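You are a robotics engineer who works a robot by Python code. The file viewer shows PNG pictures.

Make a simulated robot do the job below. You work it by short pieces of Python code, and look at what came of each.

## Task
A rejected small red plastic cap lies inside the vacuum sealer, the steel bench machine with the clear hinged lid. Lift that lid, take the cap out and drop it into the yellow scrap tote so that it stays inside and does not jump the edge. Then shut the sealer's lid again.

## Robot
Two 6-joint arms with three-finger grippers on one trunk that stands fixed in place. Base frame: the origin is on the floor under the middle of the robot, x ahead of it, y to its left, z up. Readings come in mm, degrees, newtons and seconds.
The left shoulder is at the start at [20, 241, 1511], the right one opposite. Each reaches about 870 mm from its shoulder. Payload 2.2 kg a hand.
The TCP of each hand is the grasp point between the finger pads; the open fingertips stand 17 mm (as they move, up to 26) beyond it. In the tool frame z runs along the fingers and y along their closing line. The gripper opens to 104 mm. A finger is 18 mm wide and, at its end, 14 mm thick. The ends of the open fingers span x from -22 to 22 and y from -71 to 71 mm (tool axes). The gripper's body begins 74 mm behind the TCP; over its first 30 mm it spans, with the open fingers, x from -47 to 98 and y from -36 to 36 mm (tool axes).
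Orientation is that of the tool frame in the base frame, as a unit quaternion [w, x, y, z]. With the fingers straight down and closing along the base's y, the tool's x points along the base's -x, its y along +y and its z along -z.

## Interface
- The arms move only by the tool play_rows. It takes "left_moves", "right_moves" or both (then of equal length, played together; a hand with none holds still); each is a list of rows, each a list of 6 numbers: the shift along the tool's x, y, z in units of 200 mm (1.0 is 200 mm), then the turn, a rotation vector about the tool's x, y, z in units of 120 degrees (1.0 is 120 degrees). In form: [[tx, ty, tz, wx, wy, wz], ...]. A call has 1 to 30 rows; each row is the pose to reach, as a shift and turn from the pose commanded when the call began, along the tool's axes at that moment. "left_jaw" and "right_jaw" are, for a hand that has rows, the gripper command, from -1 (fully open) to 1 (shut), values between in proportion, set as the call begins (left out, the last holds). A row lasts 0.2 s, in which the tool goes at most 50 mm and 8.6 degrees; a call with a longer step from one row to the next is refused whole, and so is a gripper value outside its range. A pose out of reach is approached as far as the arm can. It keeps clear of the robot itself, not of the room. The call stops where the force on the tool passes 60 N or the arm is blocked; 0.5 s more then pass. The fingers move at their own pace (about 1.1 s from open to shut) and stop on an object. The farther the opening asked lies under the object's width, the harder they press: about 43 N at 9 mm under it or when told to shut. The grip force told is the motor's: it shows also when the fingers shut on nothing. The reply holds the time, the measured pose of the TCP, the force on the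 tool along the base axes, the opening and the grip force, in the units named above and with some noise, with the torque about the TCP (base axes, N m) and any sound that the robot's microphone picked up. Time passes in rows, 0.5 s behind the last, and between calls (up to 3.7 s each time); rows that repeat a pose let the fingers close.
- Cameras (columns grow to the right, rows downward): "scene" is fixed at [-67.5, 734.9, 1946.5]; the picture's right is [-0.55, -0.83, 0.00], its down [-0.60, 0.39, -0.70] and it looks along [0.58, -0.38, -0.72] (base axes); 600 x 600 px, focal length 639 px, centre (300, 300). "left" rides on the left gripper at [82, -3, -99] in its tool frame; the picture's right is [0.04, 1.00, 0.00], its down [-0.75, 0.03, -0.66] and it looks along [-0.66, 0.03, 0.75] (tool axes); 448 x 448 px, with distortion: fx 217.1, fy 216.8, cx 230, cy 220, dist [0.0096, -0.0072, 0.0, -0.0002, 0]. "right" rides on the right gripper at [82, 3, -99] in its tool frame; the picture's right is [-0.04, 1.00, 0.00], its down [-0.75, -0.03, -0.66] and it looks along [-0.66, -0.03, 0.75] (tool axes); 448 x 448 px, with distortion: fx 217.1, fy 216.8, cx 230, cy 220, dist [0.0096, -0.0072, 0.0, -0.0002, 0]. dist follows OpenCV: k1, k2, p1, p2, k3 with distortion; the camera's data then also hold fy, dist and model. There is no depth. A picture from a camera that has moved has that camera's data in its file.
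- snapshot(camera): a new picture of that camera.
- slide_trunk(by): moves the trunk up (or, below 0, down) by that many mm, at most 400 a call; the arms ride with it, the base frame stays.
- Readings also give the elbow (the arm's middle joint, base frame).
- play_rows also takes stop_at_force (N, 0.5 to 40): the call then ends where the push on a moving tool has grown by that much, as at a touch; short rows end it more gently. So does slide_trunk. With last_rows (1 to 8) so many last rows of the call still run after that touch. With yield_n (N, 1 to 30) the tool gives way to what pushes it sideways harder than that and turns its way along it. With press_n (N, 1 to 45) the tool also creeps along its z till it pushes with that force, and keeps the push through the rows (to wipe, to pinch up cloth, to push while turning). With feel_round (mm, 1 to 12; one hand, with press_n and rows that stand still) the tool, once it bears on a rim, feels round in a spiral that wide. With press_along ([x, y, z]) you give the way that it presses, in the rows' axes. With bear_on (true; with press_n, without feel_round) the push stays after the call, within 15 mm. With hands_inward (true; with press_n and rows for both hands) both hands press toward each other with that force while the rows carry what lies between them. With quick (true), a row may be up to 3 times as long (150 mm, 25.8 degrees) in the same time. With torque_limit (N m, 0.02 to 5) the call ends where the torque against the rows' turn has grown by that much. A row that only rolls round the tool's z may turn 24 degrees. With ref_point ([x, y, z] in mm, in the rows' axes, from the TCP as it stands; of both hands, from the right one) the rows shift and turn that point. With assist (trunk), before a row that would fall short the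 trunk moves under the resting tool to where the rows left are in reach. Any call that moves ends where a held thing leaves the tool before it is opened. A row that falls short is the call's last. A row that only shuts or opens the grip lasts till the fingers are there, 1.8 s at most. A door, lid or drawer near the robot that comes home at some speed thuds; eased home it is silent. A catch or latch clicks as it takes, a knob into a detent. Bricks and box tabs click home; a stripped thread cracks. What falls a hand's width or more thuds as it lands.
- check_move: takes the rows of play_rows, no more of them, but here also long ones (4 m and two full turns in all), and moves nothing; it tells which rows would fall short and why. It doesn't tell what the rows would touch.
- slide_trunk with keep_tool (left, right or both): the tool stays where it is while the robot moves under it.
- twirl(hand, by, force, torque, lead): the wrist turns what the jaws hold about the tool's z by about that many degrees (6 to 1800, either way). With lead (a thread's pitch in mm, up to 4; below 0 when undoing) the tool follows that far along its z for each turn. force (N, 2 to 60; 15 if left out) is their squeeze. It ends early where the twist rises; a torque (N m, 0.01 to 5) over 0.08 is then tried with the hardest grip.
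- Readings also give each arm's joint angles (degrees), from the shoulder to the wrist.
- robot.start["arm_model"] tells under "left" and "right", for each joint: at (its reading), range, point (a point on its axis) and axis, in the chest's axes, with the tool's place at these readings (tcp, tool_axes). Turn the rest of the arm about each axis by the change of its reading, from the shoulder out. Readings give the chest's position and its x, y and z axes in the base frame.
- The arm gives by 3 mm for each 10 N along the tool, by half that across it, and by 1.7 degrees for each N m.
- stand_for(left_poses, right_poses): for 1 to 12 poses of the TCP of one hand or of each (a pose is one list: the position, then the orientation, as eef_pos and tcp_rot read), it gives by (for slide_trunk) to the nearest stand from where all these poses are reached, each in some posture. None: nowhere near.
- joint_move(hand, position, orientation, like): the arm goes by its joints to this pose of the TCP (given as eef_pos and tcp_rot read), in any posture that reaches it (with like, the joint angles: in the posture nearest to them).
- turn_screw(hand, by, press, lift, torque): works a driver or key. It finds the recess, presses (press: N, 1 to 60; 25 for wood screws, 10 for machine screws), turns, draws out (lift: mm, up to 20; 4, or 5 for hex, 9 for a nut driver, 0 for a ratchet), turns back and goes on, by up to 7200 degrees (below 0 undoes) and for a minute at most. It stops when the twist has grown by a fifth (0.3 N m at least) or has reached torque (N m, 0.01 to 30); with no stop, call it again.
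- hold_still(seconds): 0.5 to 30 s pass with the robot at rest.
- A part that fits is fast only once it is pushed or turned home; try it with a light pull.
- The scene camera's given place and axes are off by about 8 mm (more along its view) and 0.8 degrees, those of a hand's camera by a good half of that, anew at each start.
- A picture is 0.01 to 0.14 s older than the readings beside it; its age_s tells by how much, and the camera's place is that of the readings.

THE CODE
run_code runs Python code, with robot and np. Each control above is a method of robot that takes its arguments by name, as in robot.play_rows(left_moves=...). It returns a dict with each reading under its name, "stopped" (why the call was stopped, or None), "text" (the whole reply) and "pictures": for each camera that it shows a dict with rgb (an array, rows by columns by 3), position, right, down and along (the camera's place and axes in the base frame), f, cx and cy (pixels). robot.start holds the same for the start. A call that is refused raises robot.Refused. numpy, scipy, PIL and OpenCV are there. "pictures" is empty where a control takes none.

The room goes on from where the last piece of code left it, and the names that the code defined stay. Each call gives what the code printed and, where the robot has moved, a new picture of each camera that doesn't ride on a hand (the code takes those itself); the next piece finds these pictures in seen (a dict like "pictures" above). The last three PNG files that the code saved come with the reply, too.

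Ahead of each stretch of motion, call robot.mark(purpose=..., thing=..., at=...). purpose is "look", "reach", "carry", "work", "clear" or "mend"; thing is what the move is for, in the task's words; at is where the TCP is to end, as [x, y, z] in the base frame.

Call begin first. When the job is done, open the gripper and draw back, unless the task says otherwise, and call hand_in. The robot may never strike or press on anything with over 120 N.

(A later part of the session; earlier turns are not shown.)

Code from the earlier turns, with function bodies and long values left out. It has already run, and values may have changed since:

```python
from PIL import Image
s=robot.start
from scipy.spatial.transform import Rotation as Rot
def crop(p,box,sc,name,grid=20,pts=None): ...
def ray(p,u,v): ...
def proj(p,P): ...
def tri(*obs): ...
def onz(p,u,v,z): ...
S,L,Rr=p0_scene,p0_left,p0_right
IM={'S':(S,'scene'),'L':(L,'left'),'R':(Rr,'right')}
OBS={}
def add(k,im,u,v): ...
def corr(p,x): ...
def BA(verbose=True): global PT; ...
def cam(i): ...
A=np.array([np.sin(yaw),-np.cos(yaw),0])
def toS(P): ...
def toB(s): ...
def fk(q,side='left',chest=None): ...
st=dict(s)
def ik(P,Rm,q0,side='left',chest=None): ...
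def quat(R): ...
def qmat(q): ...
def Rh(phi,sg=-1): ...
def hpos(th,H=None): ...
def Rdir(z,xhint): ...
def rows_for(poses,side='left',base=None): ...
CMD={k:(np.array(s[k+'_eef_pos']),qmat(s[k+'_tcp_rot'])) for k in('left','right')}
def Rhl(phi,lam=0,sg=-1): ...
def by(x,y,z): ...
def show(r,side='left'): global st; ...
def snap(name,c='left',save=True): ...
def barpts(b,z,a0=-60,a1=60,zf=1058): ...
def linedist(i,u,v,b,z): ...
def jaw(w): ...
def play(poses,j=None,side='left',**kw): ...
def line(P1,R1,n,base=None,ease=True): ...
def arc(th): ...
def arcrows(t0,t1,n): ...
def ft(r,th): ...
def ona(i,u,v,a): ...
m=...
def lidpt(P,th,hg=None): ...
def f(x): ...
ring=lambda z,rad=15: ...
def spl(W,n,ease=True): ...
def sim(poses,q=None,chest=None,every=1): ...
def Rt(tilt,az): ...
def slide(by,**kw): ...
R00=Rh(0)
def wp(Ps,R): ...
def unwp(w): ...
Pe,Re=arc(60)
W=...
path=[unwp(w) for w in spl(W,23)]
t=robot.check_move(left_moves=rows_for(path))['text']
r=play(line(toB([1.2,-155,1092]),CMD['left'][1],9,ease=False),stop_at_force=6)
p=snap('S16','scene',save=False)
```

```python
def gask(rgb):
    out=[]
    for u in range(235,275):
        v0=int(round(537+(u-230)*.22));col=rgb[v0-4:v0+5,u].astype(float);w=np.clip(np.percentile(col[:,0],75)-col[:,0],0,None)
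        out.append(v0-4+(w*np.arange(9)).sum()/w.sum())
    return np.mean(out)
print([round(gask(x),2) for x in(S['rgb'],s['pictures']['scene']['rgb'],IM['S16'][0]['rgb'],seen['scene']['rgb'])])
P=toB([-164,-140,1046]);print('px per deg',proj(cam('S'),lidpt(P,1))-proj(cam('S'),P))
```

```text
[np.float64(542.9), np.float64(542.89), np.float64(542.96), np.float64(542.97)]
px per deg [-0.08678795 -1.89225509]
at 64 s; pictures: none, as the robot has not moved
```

```python
Pend=toB([15,-225,1225])
robot.mark(purpose='clear',thing="handle of the sealer's lid",at=Pend.round(1).tolist())
r=play([CMD['left']],jaw(25))
P0,R0=CMD['left']
r=play(line(P0-55*R0[:,2],R0,3,ease=False))
path=line(Pend,Rhl(12,10),4,ease=False)
t=robot.check_move(left_moves=rows_for(path))['text'];print(t);sim(path)
if t.startswith('every'): r=play(path,-1.0)
p=snap('S17','scene',save=False);print(gask(p['rgb']));crop(p,(0,0,600,600),2,'a.png',0)
p=snap('R17','right',save=False);crop(p,(0,0,448,448),2,'b.png',0)
```

```text
t 65.2 stop None P [ 404.   417.5 1094.3] S [   2.  -154.7 1094.3] err [0.8 0.3 2.3] 1.7
 F(S) [1.4 0.1 2.7] T [-0.06 -0.01  0.02] w 25.3 0.1 q [-5.4, 38.9, 0.0, 108.4, 34.4, -81.7, -34.5] chest [0.4, -1.0, 1541.2]
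["left joints allow a turn about the tool's z of: [130.0, -200.0]"]
t 66.8 stop None P [ 387.4  418.6 1144.1] S [ -10.5 -165.6 1144.1] err [-0.3  0.6 -0.5] 0.4
 F(S) [-0.6 -0.4 -0.2] T [0.01 0.01 0.01] w 25.1 0.1 q [-7.8, 50.0, 0.0, 115.8, 44.9, -82.9, -26.6] chest [0.4, -0.6, 1541.2]
["left joints allow a turn about the tool's z of: [140.0, -190.0]"]
every row is in reach
0 [  -4. -181. 1165.] tip [ 1.00e+00 -1.76e+02  1.14e+03] q [ -7.  50. 120.  45. -87. -24.] 0.0 el [-329. -362. 1319.] wr [ -46. -224. 1368.]
1 [   2. -196. 1185.] tip [   7. -190. 1160.] q [ -6.  50. 124.  45. -92. -21.] 0.0 el [-324. -360. 1318.] wr [ -38. -239. 1389.]
2 [   9. -210. 1205.] tip [  13. -205. 1180.] q [ -4.  49. 128.  45. -97. -19.] 0.0 el [-315. -357. 1313.] wr [ -30. -254. 1409.]
3 [  15. -225. 1225.] tip [  20. -220. 1200.] q [  -1.   46.  131.   44. -104.  -17.] 0.0 el [-301. -356. 1304.] wr [ -22. -268. 1429.]
t 68.1 stop None P [ 362.8  359.8 1224.2] S [  13.5 -224.6 1224.2] err [-1.5  0.4 -0.8] 0.4
 F(S) [-0.2 -1.1 -0.6] T [-0.03 -0.01 -0.04] w 103.8 0.1 q [-1.1, 46.8, 0.0, 131.8, 44.5, -103.3, -16.7] chest [0.5, -1.0, 1541.2]
["left joints allow a turn about the tool's z of: [150.0, -180.0]"]
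543.0181179225717
at 68 s; pictures: scene, a.png, b.png
```

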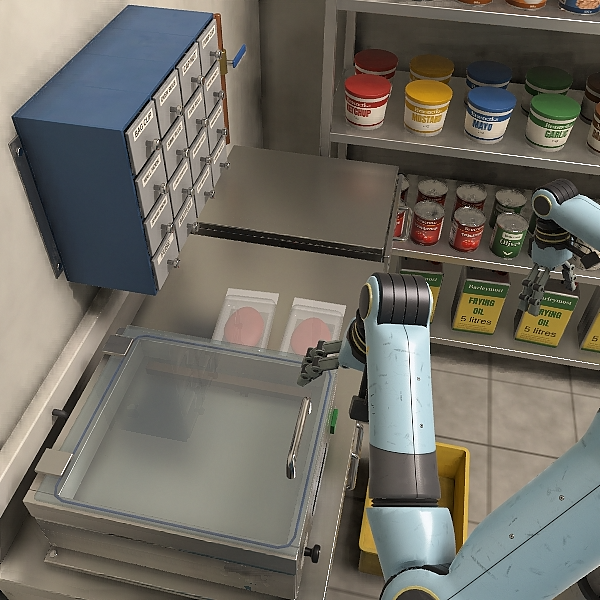

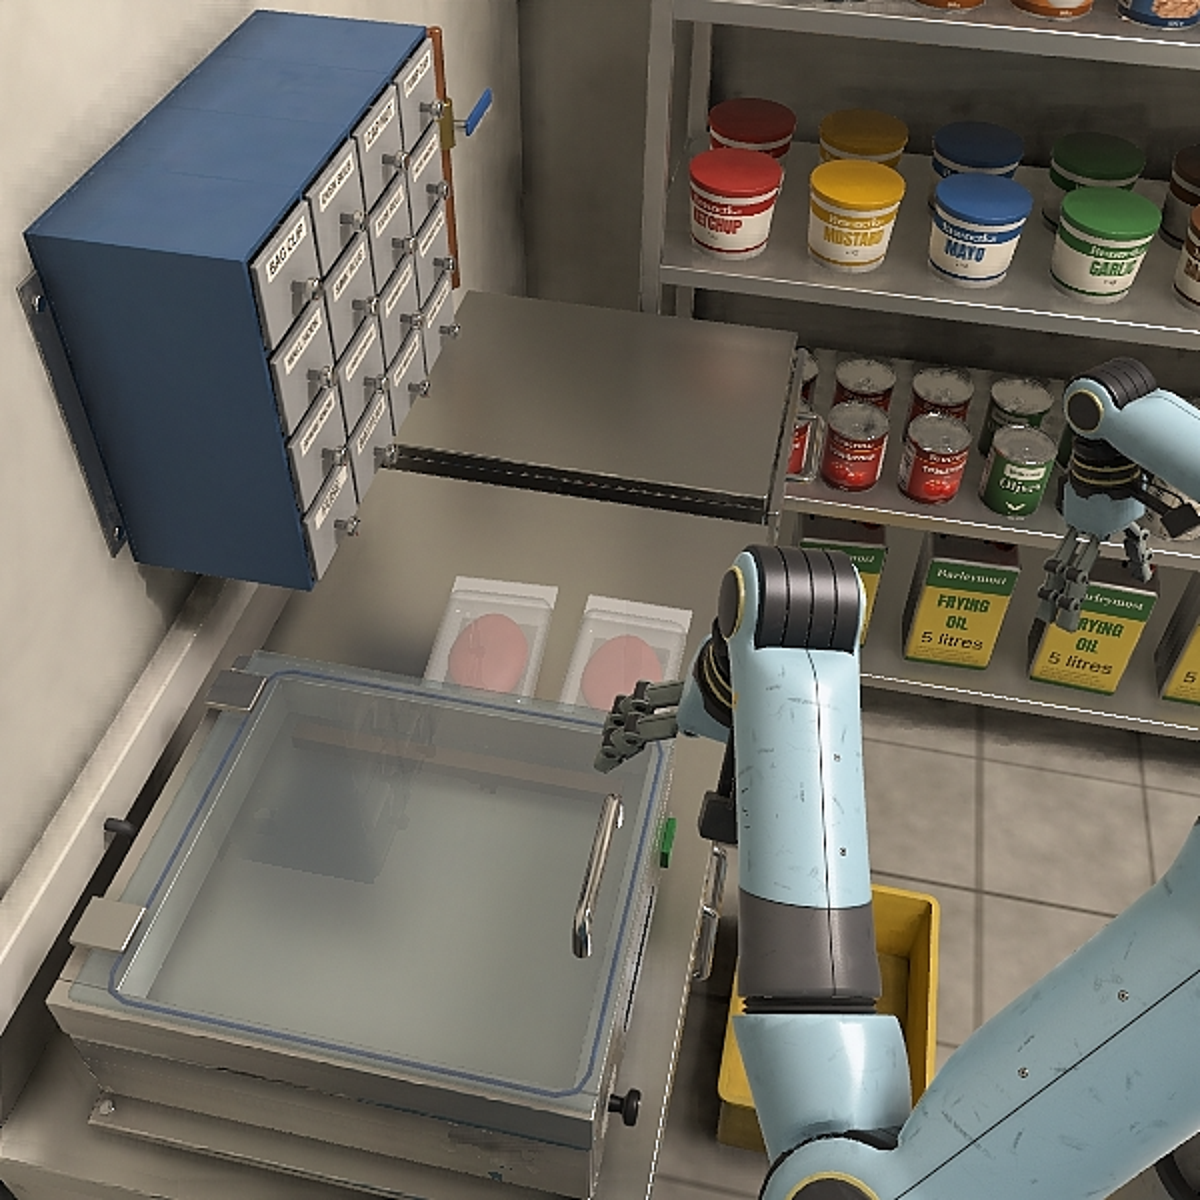

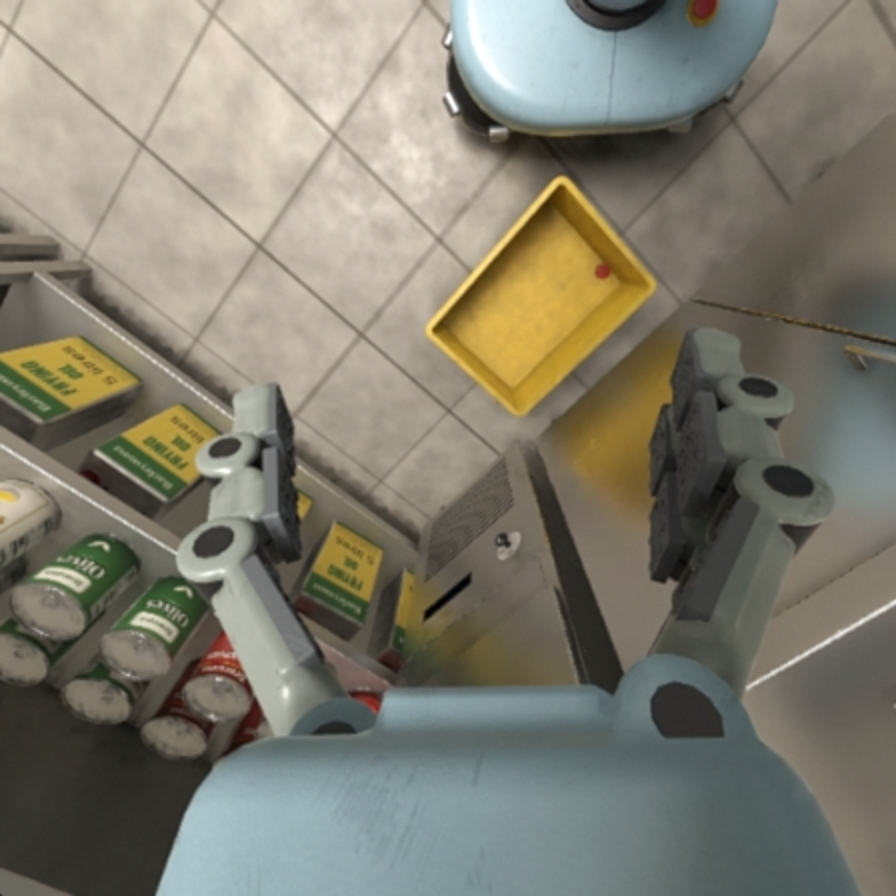

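Request:
hand_in()

```text
Handed in.
```

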